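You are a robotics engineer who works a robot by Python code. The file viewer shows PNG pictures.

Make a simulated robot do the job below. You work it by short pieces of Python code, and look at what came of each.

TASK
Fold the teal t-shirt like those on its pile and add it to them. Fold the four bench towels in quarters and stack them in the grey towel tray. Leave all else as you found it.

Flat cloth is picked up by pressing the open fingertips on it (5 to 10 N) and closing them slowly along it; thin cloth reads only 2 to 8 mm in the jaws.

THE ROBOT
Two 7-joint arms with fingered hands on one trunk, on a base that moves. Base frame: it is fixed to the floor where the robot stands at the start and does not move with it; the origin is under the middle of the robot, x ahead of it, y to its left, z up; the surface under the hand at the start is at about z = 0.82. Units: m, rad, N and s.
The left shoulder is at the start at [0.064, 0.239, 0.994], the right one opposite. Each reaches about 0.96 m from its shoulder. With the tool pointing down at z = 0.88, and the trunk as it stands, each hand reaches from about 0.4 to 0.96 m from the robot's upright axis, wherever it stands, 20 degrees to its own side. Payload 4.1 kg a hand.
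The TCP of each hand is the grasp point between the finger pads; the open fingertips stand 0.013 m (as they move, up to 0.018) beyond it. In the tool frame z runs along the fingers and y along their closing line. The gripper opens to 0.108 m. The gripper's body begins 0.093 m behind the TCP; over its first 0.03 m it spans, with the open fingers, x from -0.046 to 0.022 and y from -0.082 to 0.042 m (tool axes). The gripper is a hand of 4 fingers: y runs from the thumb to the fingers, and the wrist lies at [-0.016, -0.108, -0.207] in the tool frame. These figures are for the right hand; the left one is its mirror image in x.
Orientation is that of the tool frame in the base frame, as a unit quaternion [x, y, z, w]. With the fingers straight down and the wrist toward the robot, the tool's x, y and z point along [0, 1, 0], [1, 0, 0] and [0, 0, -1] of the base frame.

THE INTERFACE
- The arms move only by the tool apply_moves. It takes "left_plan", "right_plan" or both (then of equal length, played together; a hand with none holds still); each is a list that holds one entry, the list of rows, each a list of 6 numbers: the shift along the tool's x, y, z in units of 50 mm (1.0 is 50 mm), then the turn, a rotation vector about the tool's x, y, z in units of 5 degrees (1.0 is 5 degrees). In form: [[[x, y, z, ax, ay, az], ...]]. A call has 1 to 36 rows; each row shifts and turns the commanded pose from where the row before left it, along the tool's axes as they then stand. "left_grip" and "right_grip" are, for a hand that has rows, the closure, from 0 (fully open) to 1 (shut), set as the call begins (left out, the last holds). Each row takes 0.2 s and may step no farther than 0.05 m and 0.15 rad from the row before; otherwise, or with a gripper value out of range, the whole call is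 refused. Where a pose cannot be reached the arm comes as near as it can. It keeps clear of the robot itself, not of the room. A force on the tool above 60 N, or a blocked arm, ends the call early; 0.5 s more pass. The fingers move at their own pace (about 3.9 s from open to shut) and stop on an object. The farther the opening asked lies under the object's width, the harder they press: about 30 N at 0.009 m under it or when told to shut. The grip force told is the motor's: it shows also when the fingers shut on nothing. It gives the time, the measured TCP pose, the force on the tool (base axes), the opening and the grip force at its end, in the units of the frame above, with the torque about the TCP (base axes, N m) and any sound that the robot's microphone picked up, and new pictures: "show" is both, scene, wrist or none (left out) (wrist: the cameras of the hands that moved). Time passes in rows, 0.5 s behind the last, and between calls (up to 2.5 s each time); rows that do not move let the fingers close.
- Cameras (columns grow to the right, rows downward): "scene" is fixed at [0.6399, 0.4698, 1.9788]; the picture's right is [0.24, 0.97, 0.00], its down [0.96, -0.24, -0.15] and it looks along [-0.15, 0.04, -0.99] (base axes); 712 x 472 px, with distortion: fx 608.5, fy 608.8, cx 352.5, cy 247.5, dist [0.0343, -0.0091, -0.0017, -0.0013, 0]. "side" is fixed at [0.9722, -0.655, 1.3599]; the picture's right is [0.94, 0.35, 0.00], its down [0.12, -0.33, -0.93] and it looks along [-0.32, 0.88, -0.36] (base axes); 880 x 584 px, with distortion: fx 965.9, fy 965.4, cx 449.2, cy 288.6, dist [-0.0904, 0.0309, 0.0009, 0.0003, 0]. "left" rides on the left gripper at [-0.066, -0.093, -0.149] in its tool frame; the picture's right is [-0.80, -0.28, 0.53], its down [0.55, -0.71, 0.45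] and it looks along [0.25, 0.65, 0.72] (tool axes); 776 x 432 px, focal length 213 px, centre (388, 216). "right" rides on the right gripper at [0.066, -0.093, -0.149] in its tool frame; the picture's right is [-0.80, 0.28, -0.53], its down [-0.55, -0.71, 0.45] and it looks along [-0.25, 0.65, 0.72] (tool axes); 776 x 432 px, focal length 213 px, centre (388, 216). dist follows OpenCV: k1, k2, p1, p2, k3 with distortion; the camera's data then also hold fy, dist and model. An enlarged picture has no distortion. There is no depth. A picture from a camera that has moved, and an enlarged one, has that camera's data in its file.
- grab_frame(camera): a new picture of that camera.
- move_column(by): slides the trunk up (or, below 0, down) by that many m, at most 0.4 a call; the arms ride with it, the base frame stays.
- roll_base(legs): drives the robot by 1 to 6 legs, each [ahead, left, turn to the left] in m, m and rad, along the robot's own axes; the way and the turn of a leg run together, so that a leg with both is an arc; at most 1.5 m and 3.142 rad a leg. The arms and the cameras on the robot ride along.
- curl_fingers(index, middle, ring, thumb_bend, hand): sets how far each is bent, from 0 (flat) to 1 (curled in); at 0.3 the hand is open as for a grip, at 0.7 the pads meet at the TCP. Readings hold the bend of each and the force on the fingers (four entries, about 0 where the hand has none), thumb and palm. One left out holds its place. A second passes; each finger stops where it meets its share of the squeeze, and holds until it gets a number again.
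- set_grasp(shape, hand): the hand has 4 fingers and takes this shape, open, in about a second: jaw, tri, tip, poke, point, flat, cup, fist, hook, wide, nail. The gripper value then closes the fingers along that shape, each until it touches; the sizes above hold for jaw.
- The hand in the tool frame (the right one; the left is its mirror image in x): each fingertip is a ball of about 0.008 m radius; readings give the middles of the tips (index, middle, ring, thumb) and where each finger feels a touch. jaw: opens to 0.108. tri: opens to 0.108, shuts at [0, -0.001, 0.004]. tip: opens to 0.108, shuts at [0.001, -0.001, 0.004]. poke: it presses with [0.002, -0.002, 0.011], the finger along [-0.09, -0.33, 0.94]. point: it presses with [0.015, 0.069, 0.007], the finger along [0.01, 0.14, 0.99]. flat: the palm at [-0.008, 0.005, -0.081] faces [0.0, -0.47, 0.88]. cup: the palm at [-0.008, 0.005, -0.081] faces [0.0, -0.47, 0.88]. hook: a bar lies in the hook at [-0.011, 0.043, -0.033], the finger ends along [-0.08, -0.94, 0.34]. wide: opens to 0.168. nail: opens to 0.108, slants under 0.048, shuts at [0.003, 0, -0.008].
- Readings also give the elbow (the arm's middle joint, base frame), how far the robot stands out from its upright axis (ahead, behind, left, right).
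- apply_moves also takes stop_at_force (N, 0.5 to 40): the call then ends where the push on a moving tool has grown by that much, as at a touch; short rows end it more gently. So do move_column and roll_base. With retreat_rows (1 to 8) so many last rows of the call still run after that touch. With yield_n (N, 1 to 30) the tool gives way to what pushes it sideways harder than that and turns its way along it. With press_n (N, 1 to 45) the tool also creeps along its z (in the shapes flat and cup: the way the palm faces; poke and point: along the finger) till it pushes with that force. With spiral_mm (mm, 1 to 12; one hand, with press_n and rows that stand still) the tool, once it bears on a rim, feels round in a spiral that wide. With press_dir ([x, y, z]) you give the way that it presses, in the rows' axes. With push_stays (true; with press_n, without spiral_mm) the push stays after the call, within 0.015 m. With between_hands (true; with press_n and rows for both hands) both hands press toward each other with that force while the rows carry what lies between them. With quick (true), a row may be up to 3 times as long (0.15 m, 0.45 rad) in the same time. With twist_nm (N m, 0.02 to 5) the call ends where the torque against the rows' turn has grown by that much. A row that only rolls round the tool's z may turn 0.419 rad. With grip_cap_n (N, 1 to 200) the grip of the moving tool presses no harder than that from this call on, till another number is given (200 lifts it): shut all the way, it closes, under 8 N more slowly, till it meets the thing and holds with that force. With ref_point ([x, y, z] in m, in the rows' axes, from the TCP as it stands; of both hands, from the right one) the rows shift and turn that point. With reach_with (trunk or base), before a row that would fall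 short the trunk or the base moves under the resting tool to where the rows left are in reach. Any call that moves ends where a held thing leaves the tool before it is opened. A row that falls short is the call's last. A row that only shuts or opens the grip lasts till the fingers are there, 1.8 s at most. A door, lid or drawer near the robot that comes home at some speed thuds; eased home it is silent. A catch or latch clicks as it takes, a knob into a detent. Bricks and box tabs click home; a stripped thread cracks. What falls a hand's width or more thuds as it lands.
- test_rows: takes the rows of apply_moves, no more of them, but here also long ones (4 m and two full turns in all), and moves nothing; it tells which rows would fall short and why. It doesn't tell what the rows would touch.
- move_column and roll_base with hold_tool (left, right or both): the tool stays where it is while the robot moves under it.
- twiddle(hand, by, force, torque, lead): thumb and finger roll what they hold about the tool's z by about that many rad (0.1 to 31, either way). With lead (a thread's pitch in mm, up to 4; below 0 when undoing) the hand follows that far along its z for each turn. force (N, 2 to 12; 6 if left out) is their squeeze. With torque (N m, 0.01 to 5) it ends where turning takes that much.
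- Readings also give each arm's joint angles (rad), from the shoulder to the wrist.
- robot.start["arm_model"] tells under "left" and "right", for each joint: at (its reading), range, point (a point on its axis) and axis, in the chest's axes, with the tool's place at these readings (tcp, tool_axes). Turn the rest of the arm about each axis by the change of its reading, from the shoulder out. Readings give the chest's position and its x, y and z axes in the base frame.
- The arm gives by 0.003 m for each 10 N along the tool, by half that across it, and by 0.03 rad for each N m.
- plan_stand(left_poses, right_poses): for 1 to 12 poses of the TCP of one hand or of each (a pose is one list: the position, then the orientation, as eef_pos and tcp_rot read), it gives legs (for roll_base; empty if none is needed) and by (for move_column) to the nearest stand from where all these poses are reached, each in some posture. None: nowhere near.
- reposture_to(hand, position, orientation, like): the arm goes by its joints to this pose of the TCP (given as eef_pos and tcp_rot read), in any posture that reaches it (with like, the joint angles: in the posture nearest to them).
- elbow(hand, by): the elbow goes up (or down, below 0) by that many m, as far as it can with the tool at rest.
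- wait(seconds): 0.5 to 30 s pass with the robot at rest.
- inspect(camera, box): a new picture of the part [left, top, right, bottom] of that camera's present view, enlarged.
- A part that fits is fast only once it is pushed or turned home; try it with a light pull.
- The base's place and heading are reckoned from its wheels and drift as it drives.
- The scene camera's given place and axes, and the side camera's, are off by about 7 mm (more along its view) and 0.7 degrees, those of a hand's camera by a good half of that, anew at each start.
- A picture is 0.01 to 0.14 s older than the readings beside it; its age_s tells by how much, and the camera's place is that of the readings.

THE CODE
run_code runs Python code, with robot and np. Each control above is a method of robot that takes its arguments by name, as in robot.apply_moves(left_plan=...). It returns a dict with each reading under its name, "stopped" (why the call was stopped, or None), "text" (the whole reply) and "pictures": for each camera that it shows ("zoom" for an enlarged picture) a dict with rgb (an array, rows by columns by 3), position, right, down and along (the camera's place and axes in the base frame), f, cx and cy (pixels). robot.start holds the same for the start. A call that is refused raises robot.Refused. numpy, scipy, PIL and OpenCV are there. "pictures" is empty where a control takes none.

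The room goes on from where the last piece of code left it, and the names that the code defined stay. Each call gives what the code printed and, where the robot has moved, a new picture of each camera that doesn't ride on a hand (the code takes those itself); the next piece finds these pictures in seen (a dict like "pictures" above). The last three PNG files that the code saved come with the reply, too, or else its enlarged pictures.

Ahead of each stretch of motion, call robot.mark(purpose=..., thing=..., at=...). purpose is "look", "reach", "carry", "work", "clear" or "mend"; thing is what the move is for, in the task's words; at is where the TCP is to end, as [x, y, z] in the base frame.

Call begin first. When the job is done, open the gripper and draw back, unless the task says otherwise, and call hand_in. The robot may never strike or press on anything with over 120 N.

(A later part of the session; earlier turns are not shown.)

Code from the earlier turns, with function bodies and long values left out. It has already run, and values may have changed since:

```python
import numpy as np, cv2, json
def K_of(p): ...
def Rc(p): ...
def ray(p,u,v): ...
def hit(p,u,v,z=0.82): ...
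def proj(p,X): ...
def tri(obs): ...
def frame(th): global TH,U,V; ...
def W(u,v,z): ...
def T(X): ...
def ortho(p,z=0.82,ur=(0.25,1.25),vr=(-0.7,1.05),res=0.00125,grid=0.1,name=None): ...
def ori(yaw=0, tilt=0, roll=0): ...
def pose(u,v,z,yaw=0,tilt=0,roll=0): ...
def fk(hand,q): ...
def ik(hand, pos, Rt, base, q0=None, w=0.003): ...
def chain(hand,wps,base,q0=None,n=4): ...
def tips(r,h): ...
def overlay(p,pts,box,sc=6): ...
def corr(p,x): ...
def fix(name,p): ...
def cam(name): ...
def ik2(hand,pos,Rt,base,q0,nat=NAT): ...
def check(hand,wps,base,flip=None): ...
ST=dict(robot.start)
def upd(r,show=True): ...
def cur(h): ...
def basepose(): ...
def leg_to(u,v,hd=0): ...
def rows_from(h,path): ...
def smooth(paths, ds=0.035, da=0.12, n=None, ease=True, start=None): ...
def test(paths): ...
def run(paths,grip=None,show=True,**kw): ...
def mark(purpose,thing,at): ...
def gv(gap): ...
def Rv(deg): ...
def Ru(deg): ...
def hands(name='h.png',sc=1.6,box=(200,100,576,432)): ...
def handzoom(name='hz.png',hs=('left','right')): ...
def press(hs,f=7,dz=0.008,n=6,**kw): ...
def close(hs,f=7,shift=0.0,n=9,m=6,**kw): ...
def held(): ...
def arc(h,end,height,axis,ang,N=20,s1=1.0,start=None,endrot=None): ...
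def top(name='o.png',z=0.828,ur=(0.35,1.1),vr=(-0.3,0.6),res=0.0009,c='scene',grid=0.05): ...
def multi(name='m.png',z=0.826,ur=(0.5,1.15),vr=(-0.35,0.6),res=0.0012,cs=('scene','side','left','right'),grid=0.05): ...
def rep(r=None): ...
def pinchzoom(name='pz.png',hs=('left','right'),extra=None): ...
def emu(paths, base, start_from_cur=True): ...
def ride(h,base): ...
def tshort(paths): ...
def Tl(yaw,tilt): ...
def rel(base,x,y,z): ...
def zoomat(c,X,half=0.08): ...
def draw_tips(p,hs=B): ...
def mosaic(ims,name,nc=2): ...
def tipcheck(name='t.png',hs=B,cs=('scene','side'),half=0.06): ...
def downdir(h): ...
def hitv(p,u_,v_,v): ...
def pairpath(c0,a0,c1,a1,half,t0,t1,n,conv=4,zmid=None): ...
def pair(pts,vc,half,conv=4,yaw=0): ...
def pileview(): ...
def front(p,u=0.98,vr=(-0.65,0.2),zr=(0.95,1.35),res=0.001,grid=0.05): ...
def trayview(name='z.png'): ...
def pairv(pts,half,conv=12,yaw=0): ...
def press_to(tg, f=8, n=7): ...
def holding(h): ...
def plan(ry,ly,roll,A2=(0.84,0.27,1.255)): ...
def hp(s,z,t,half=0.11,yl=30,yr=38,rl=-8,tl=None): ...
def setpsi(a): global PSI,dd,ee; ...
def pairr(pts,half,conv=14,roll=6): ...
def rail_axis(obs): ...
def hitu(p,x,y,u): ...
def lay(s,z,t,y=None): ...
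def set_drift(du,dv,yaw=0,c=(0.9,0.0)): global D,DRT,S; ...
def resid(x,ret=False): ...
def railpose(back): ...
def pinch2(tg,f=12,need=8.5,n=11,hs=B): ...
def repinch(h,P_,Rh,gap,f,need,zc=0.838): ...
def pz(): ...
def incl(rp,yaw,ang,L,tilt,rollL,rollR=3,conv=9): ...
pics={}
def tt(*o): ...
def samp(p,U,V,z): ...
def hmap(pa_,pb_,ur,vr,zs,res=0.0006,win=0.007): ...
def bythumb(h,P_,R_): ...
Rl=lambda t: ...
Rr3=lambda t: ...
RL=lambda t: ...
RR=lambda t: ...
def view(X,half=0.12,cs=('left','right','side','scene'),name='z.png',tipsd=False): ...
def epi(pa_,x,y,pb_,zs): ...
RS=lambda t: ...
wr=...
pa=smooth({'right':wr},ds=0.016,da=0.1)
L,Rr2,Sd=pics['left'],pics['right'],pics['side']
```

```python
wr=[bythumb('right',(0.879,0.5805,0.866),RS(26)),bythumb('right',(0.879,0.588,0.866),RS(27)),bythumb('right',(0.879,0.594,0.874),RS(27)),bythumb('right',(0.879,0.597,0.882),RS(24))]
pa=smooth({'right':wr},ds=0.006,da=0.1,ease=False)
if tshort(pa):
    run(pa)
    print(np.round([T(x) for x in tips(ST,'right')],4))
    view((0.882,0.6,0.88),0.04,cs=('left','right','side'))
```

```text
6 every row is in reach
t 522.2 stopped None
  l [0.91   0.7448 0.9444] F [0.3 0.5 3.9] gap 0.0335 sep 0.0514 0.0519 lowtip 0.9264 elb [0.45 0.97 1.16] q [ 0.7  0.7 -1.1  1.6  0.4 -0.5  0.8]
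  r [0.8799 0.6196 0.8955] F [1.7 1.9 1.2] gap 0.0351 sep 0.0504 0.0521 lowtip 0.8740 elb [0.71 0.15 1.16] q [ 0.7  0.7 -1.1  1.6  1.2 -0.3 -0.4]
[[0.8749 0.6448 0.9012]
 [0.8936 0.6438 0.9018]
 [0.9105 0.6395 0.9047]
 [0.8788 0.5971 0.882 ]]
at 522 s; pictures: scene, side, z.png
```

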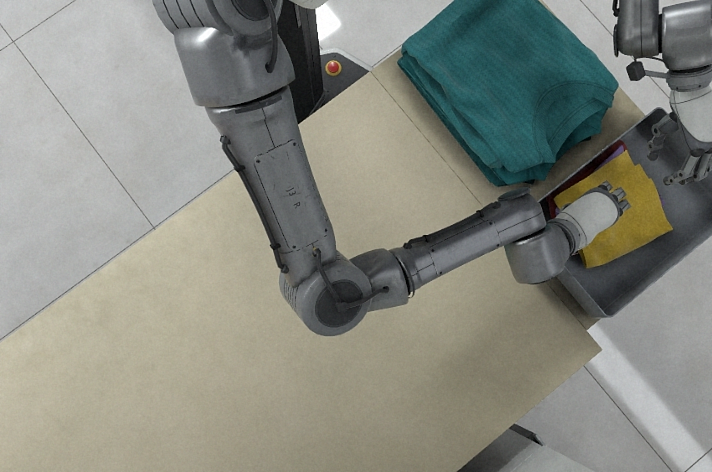

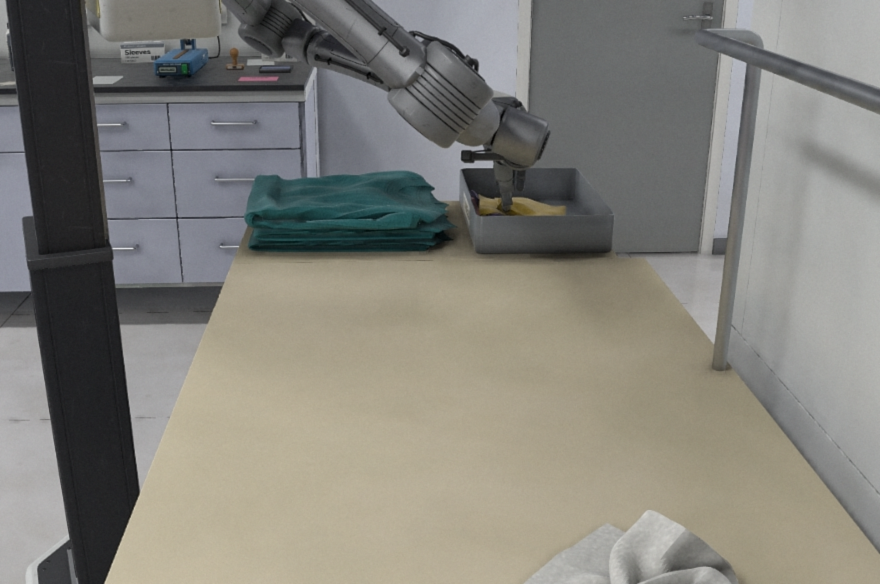

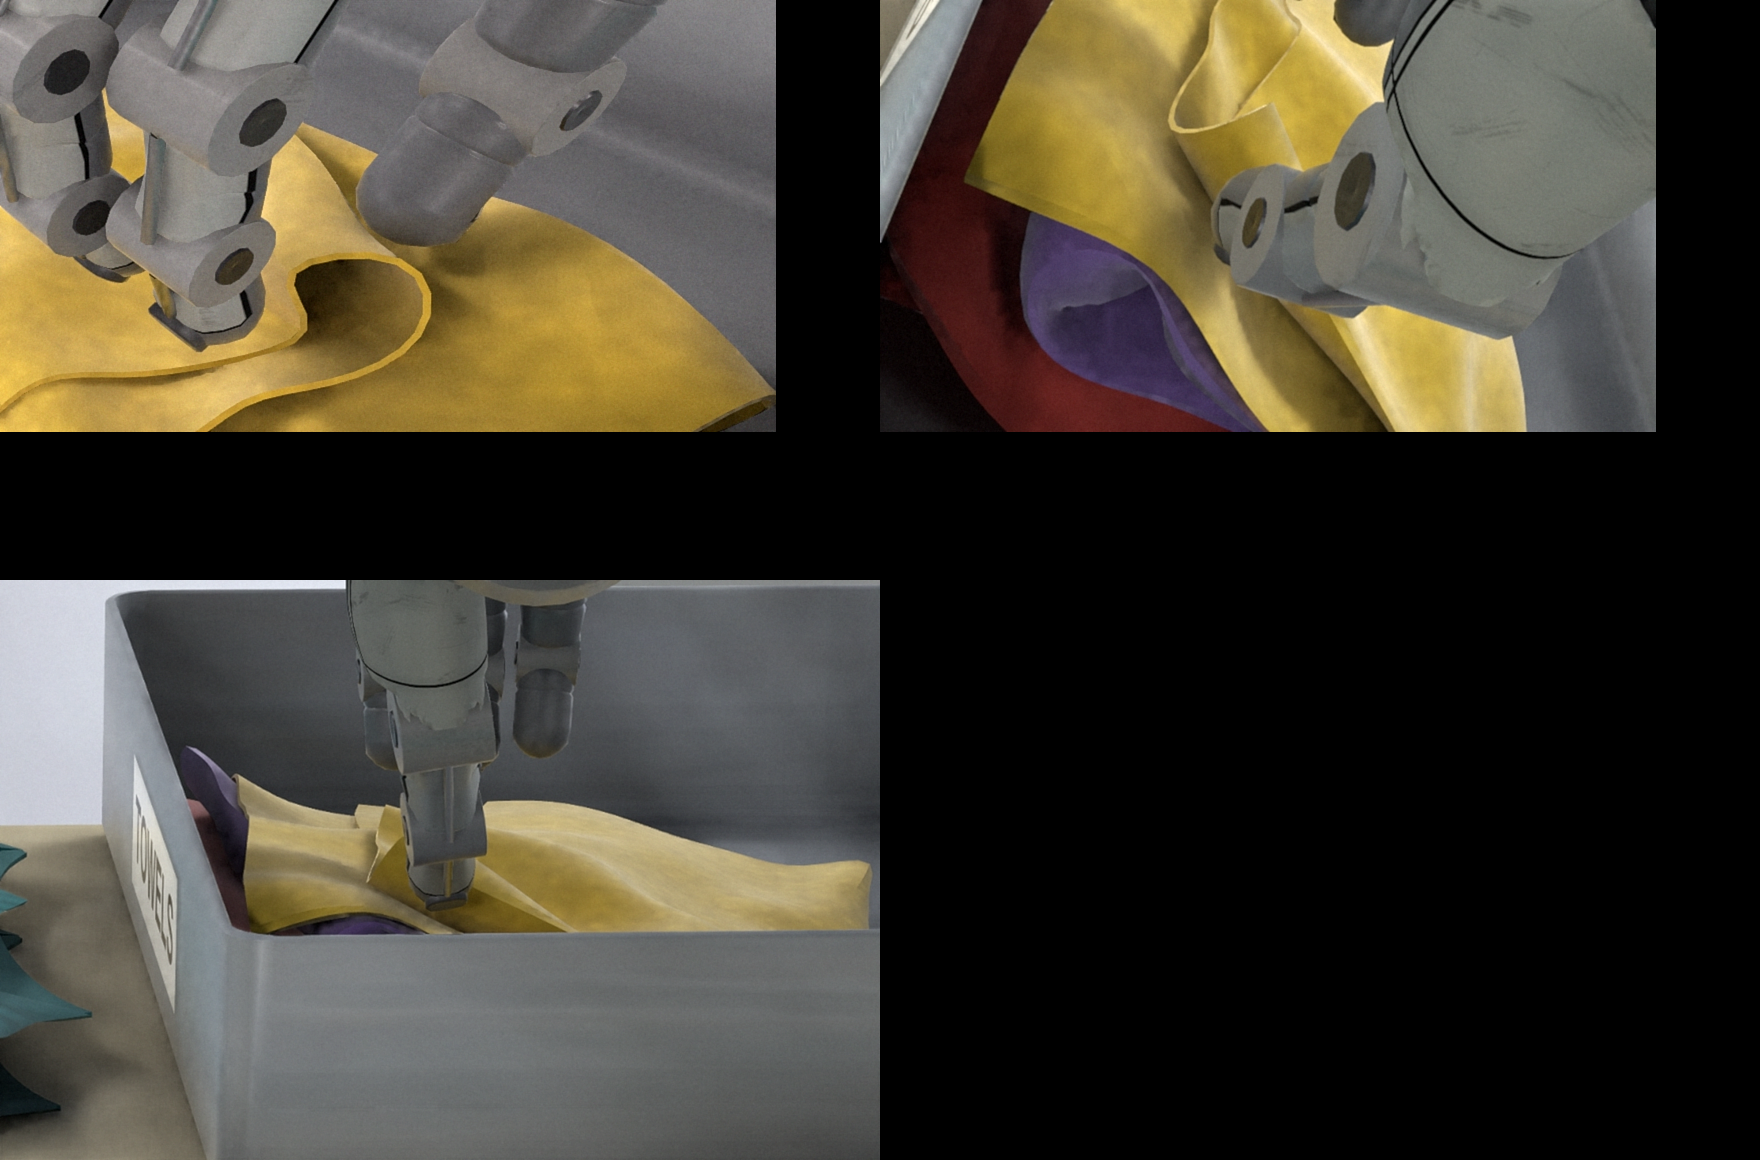

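```python
L,Rr2,Sd=pics['left'],pics['right'],pics['side']
tt((L,300,268),(Rr2,392,105)); tt((L,430,300),(Rr2,290,125))
p0,_=bythumb('right',(0.881,0.596,0.880),RS(3))
print(p0)
path=[bythumb('right',(0.880,0.597,0.881),RS(17)),bythumb('right',(0.881,0.5965,0.880),RS(10)),(p0,RS(3))]
pa={'right':path}
if tshort(pa):
    run(pa,show=False)
    pc=p0+[-0.001,-0.008,0.0005]
    run(smooth({'right':[(pc,RS(3))]},n=7,ease=False),grip={'right':1.0})
    run({'right':[(pc,RS(3))]*2})
    view((0.882,0.61,0.885),0.05,cs=('left','right','side'))
```

```text
[0.88  0.621 0.886] [0.0011 0.0011]
[0.864 0.612 0.881] [0.0033 0.0033]
[0.8826 0.6217 0.8847]
3 every row is in reach
t 525.8 stopped None
  l [0.91   0.7451 0.9443] F [0.6 1.4 4.3] gap 0.0335 sep 0.0514 0.0519 lowtip 0.9263 elb [0.45 0.97 1.16] q [ 0.7  0.7 -1.1  1.6  0.4 -0.5  0.8]
  r [0.8823 0.6133 0.8842] F [-0.   2.2  1.6] gap 0.0 sep 0.0050 0.0067 lowtip 0.8710 elb [0.73 0.19 1.17] q [ 0.8  0.6 -1.2  1.6  1.  -0.7 -0.1]
t 526.9 stopped None
  l [0.91   0.7451 0.9443] F [0.6 1.4 4.3] gap 0.0335 sep 0.0514 0.0519 lowtip 0.9263 elb [0.45 0.97 1.16] q [ 0.7  0.7 -1.1  1.6  0.4 -0.5  0.8]
  r [0.8825 0.6134 0.8853] F [0.3 1.5 0.7] gap 0.0 sep 0.0050 0.0063 lowtip 0.8721 elb [0.73 0.19 1.17] q [ 0.8  0.6 -1.2  1.6  1.  -0.7 -0.1]
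at 527 s; pictures: scene, side, z.png
```

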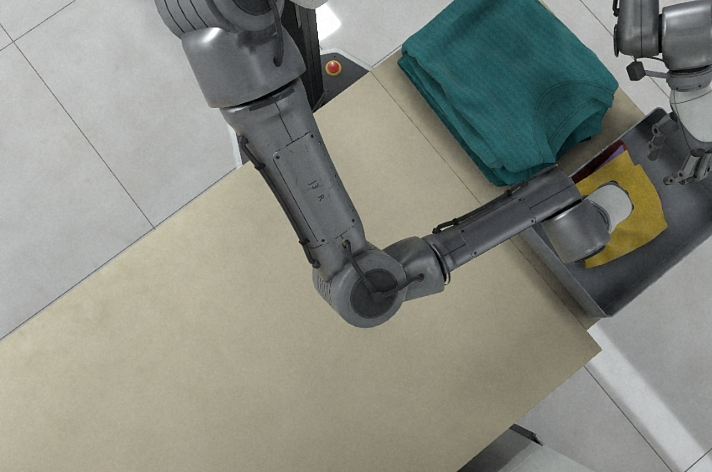

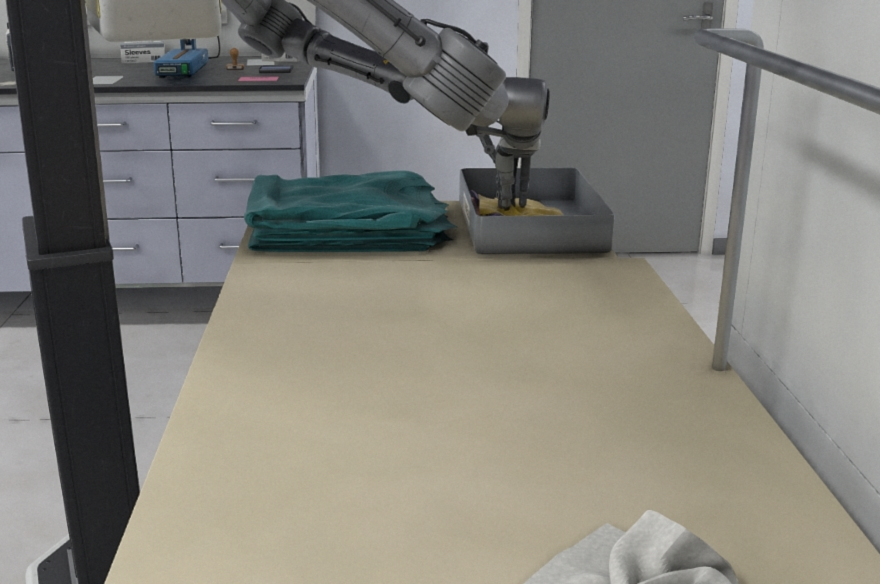

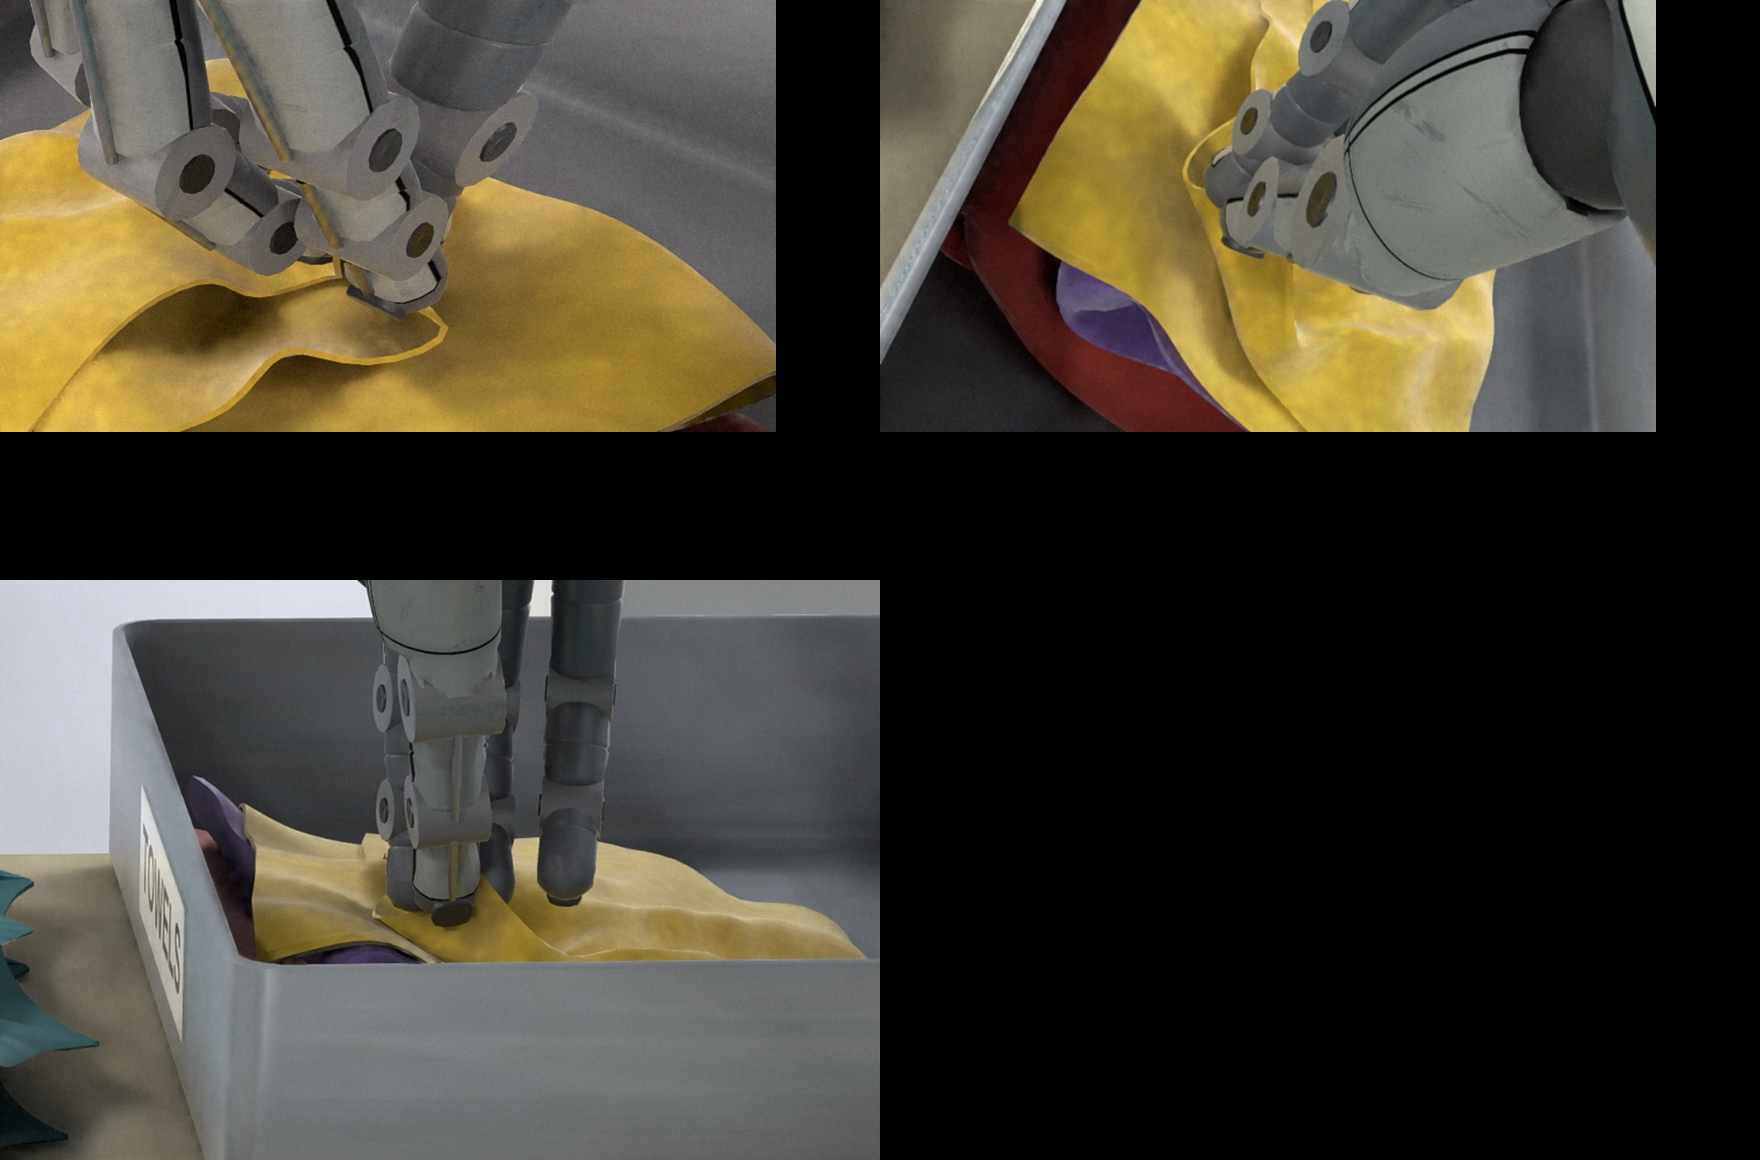

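```python
view((0.91,0.68,0.87),0.12)
print(np.array(ST['right_fingertips']), {k:v for k,v in ST.items() if 'right' in k and ('force' in k or 'touch' in k)})
```

```text
[[ 0.0089  0.0022  0.0053]
 [-0.0078  0.0035  0.0053]
 [-0.0281 -0.0002 -0.0007]
 [ 0.0024 -0.0028  0.0031]] {'right_contact_force': [-0.3, 1.5, 0.7], 'right_grip_force': 30.3, 'right_finger forces': [0.0, 0.1, 0.0, 0.0, 0.1, 0.0], 'right_mean force': [0.09, 0.77, -2.94], 'right_touch': [None, None, None, [0.0013, -0.0311, 0.0125]]}
at 527 s; pictures: z.png
```

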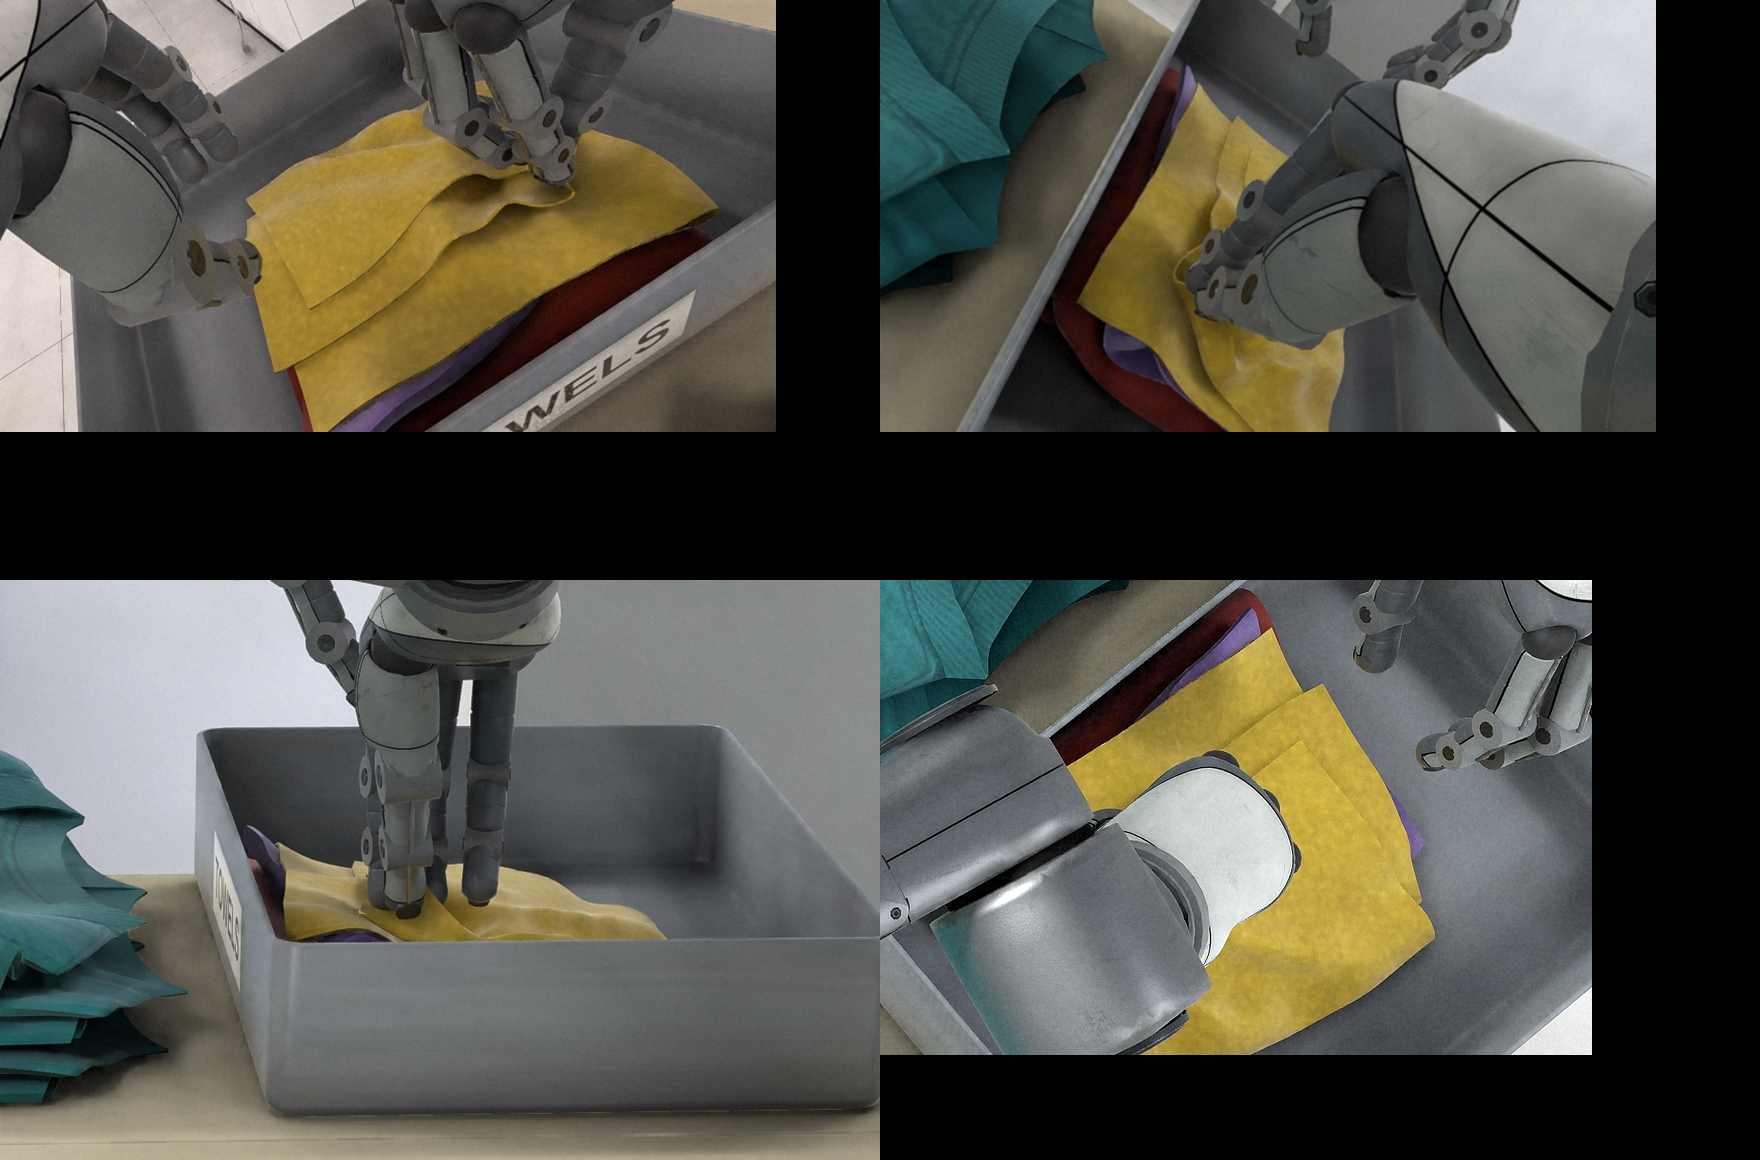

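```python
p0,_=cur('right')
mark('work','yellow towel',(0.862,0.606,0.903))
pa=smooth({'right':[(p0+[-0.004,0,0.011],RS(3)),(p0+[-0.021,-0.004,0.018],RS(3))]},n=4,ease=False)
run(pa)
view((0.90,0.68,0.87),0.12)
```

```text
t 528.2 stopped None
  l [0.9099 0.745  0.9444] F [0.5 1.2 4.1] gap 0.0335 sep 0.0514 0.0519 lowtip 0.9264 elb [0.45 0.97 1.16] q [ 0.7  0.7 -1.1  1.6  0.4 -0.5  0.8]
  r [0.8612 0.6094 0.9034] F [1.4 0.  0.3] gap 0.0 sep 0.0050 0.0063 lowtip 0.8902 elb [0.72 0.18 1.17] q [ 0.7  0.6 -1.1  1.7  0.9 -0.7  0. ]
at 528 s; pictures: scene, side, z.png
```

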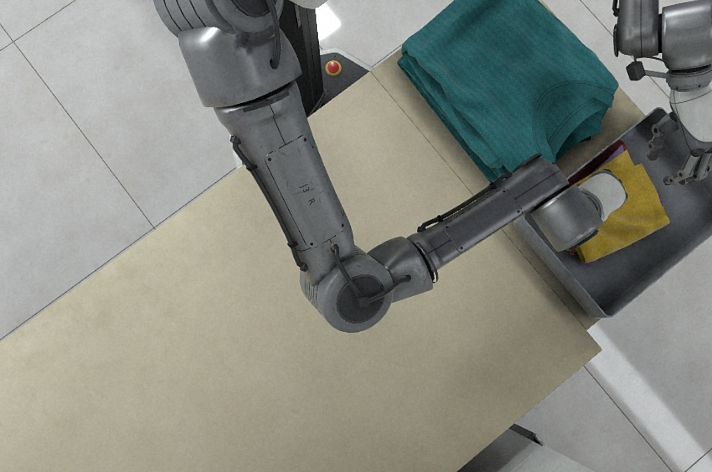

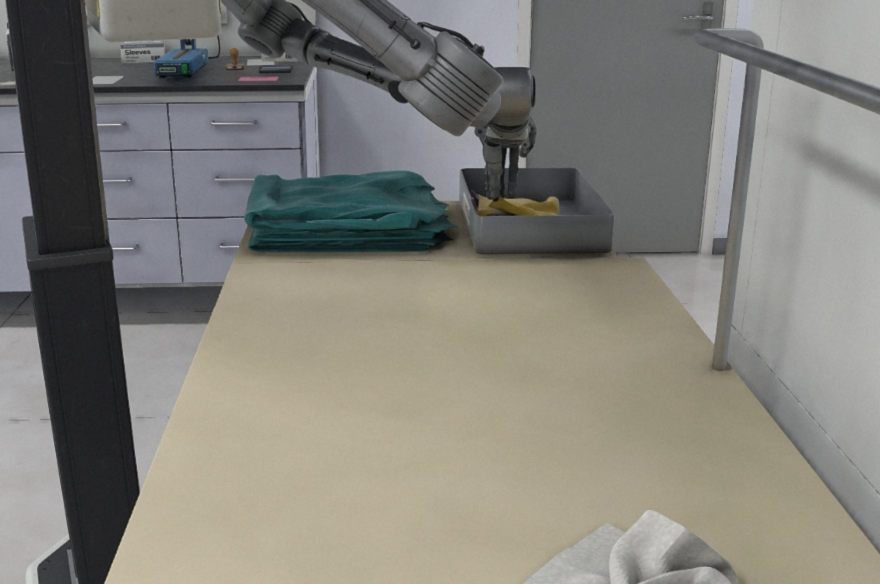

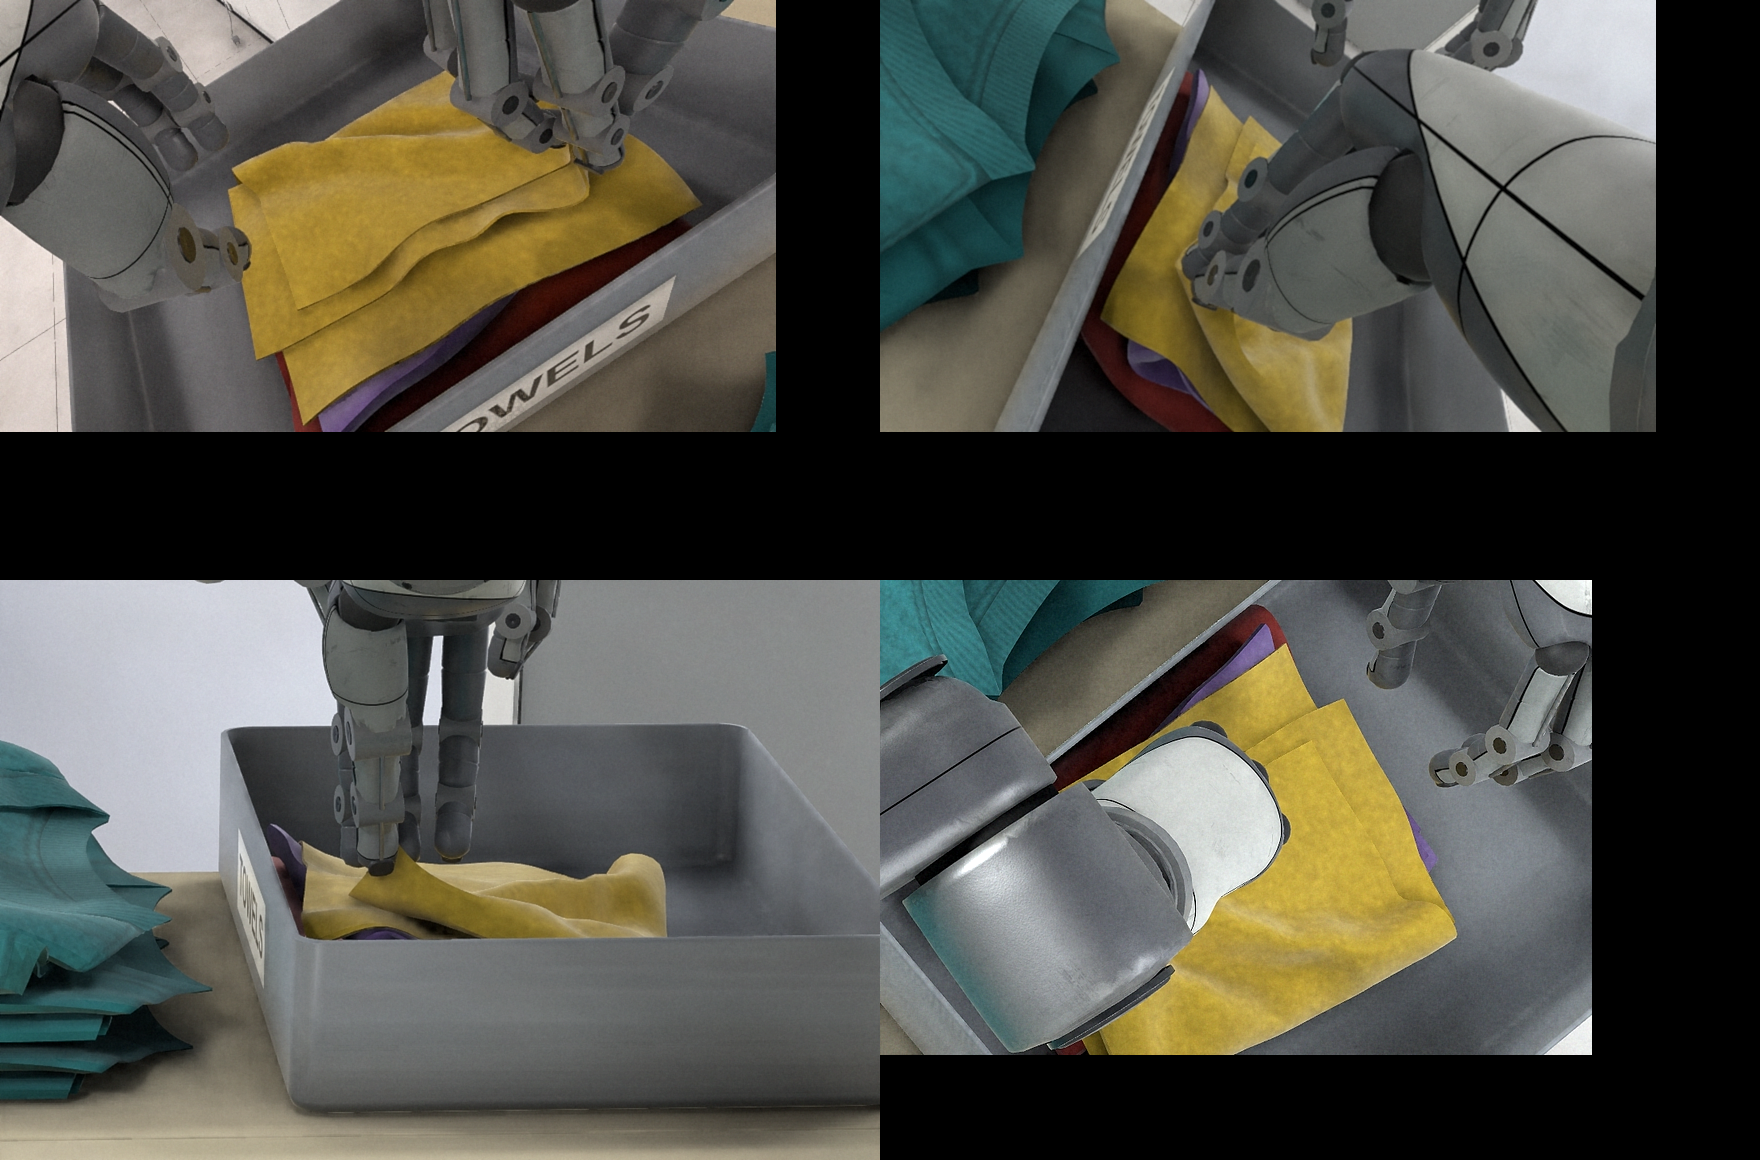

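```python
ps=multi(z=0.865,ur=(0.80,1.04),vr=(0.54,0.80),res=0.0004,cs=('left','scene'),grid=0.025)
```

```text
at 528 s; pictures: m.png
```

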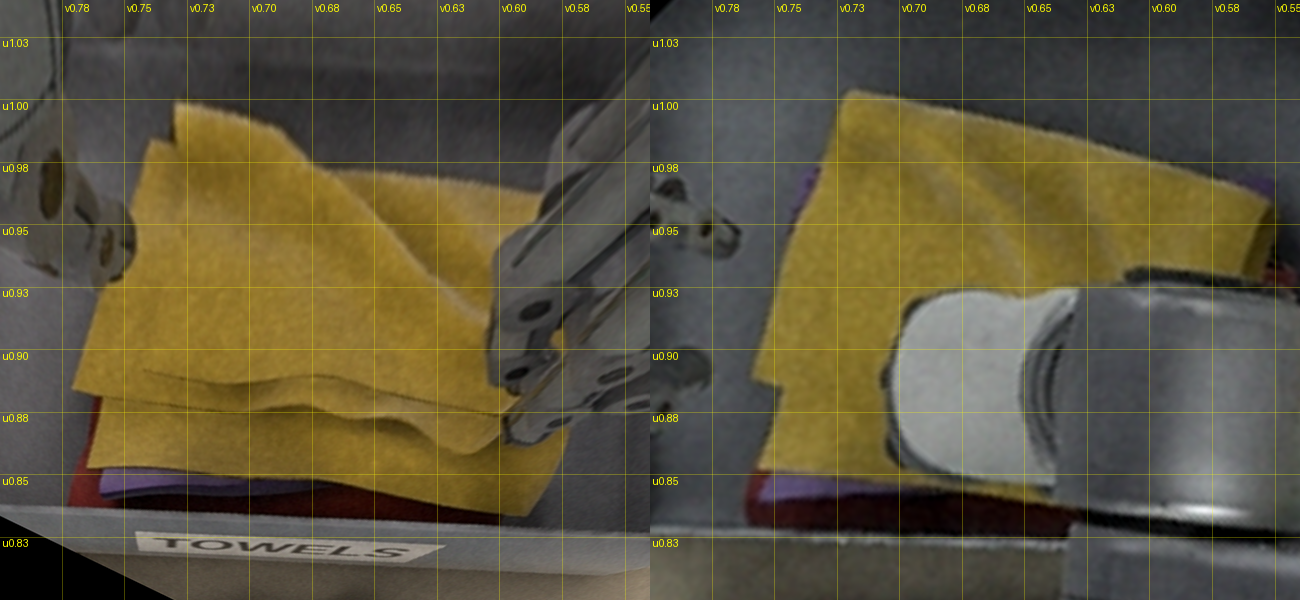

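```python
p0,_=cur('right')
pa=smooth({'right':[(p0+[-0.016,-0.013,0.001],RS(3))]},n=4,ease=False)
run(pa)
ps=multi(z=0.865,ur=(0.80,1.04),vr=(0.54,0.80),res=0.0004,cs=('left','scene'),grid=0.025)
view((0.90,0.68,0.87),0.12)
```

```text
t 529.5 stopped None
  l [0.9099 0.7449 0.9444] F [0.8 1.  4.2] gap 0.0335 sep 0.0514 0.0519 lowtip 0.9264 elb [0.45 0.97 1.16] q [ 0.7  0.7 -1.1  1.6  0.4 -0.5  0.8]
  r [0.8453 0.5964 0.9041] F [ 1.6 -0.7  0.8] gap 0.0 sep 0.0050 0.0063 lowtip 0.8909 elb [0.71 0.16 1.16] q [ 0.7  0.7 -1.1  1.8  0.9 -0.8  0. ]
at 529 s; pictures: scene, side, m.png, z.png
```

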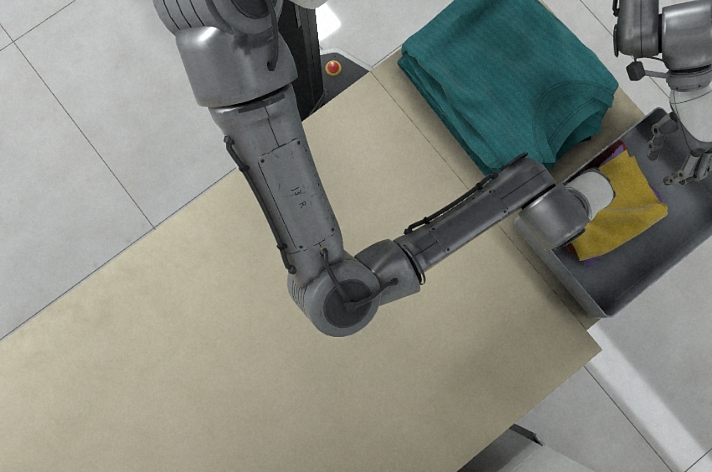

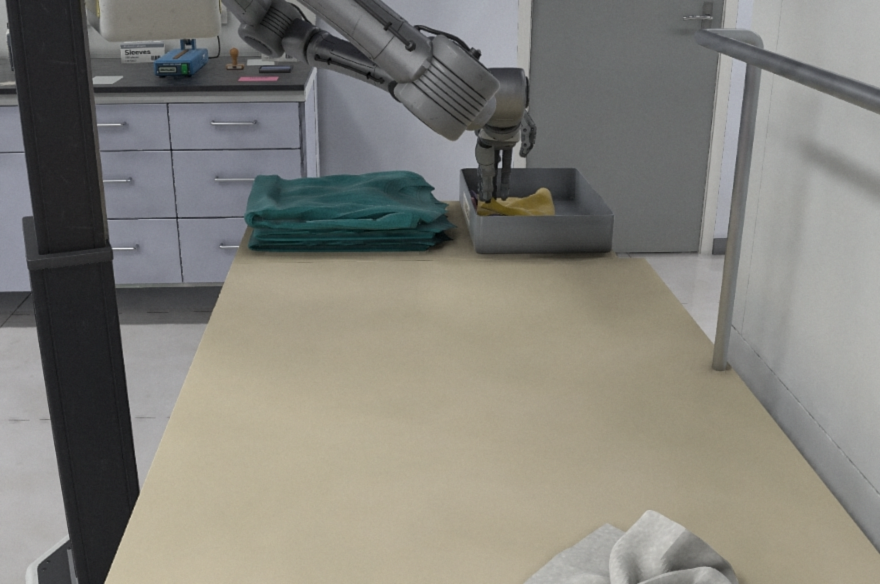

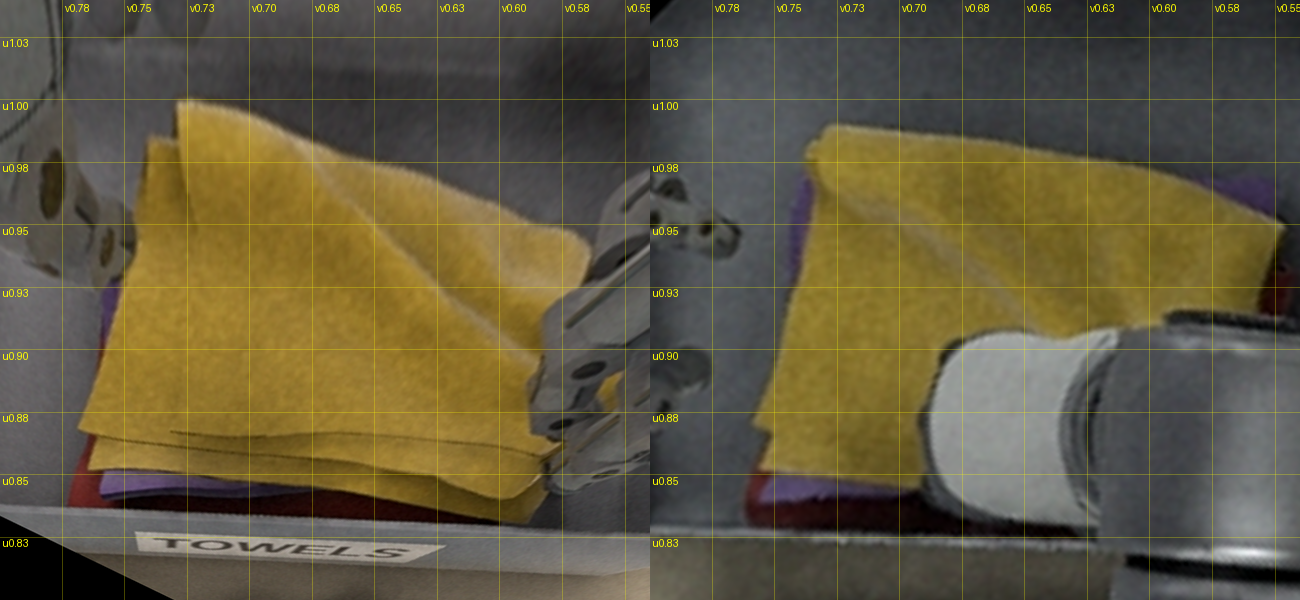

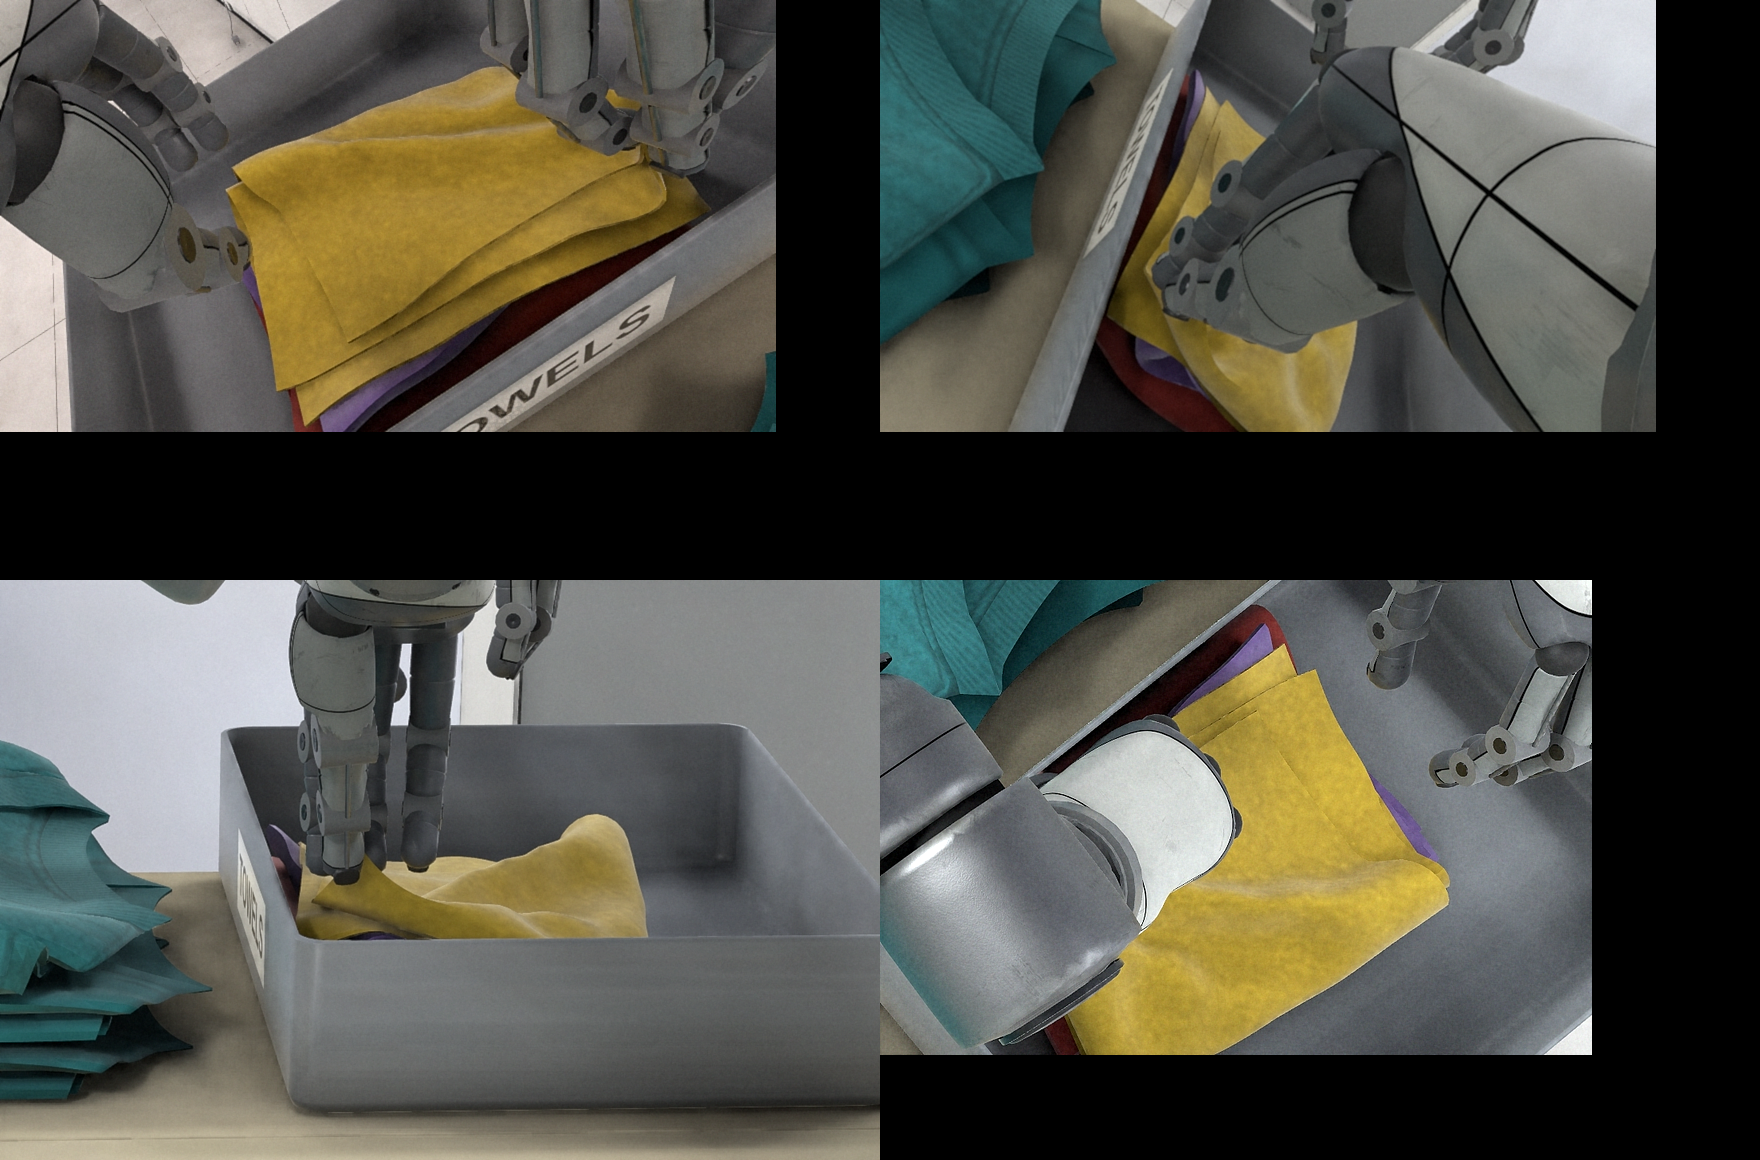

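```python
pa=smooth({'right':[(np.array([0.849,0.606,0.893]),RS(3))]},n=3,ease=False)
run(pa,show=False)
mark('clear','yellow towel',(0.85,0.615,0.892))
pa=smooth({'right':[(np.array([0.8505,0.617,0.890]),RS(1))]},n=6,ease=False)
run(pa,grip={'right':gv(0.034)})
ps=multi(z=0.865,ur=(0.80,1.04),vr=(0.54,0.80),res=0.0004,cs=('left','scene'),grid=0.025)
view((0.90,0.68,0.87),0.12)
```

```text
t 532.2 stopped None
  l [0.91   0.7451 0.9443] F [0.8 1.  4.2] gap 0.0335 sep 0.0514 0.0519 lowtip 0.9263 elb [0.45 0.97 1.16] q [ 0.7  0.7 -1.1  1.6  0.4 -0.5  0.8]
  r [0.8506 0.6174 0.8906] F [-1.5 -1.2  0.8] gap 0.0325 sep 0.0503 0.0488 lowtip 0.8786 elb [0.72 0.19 1.16] q [ 0.7  0.6 -1.2  1.7  0.9 -0.8  0. ]
at 532 s; pictures: scene, side, m.png, z.png
```

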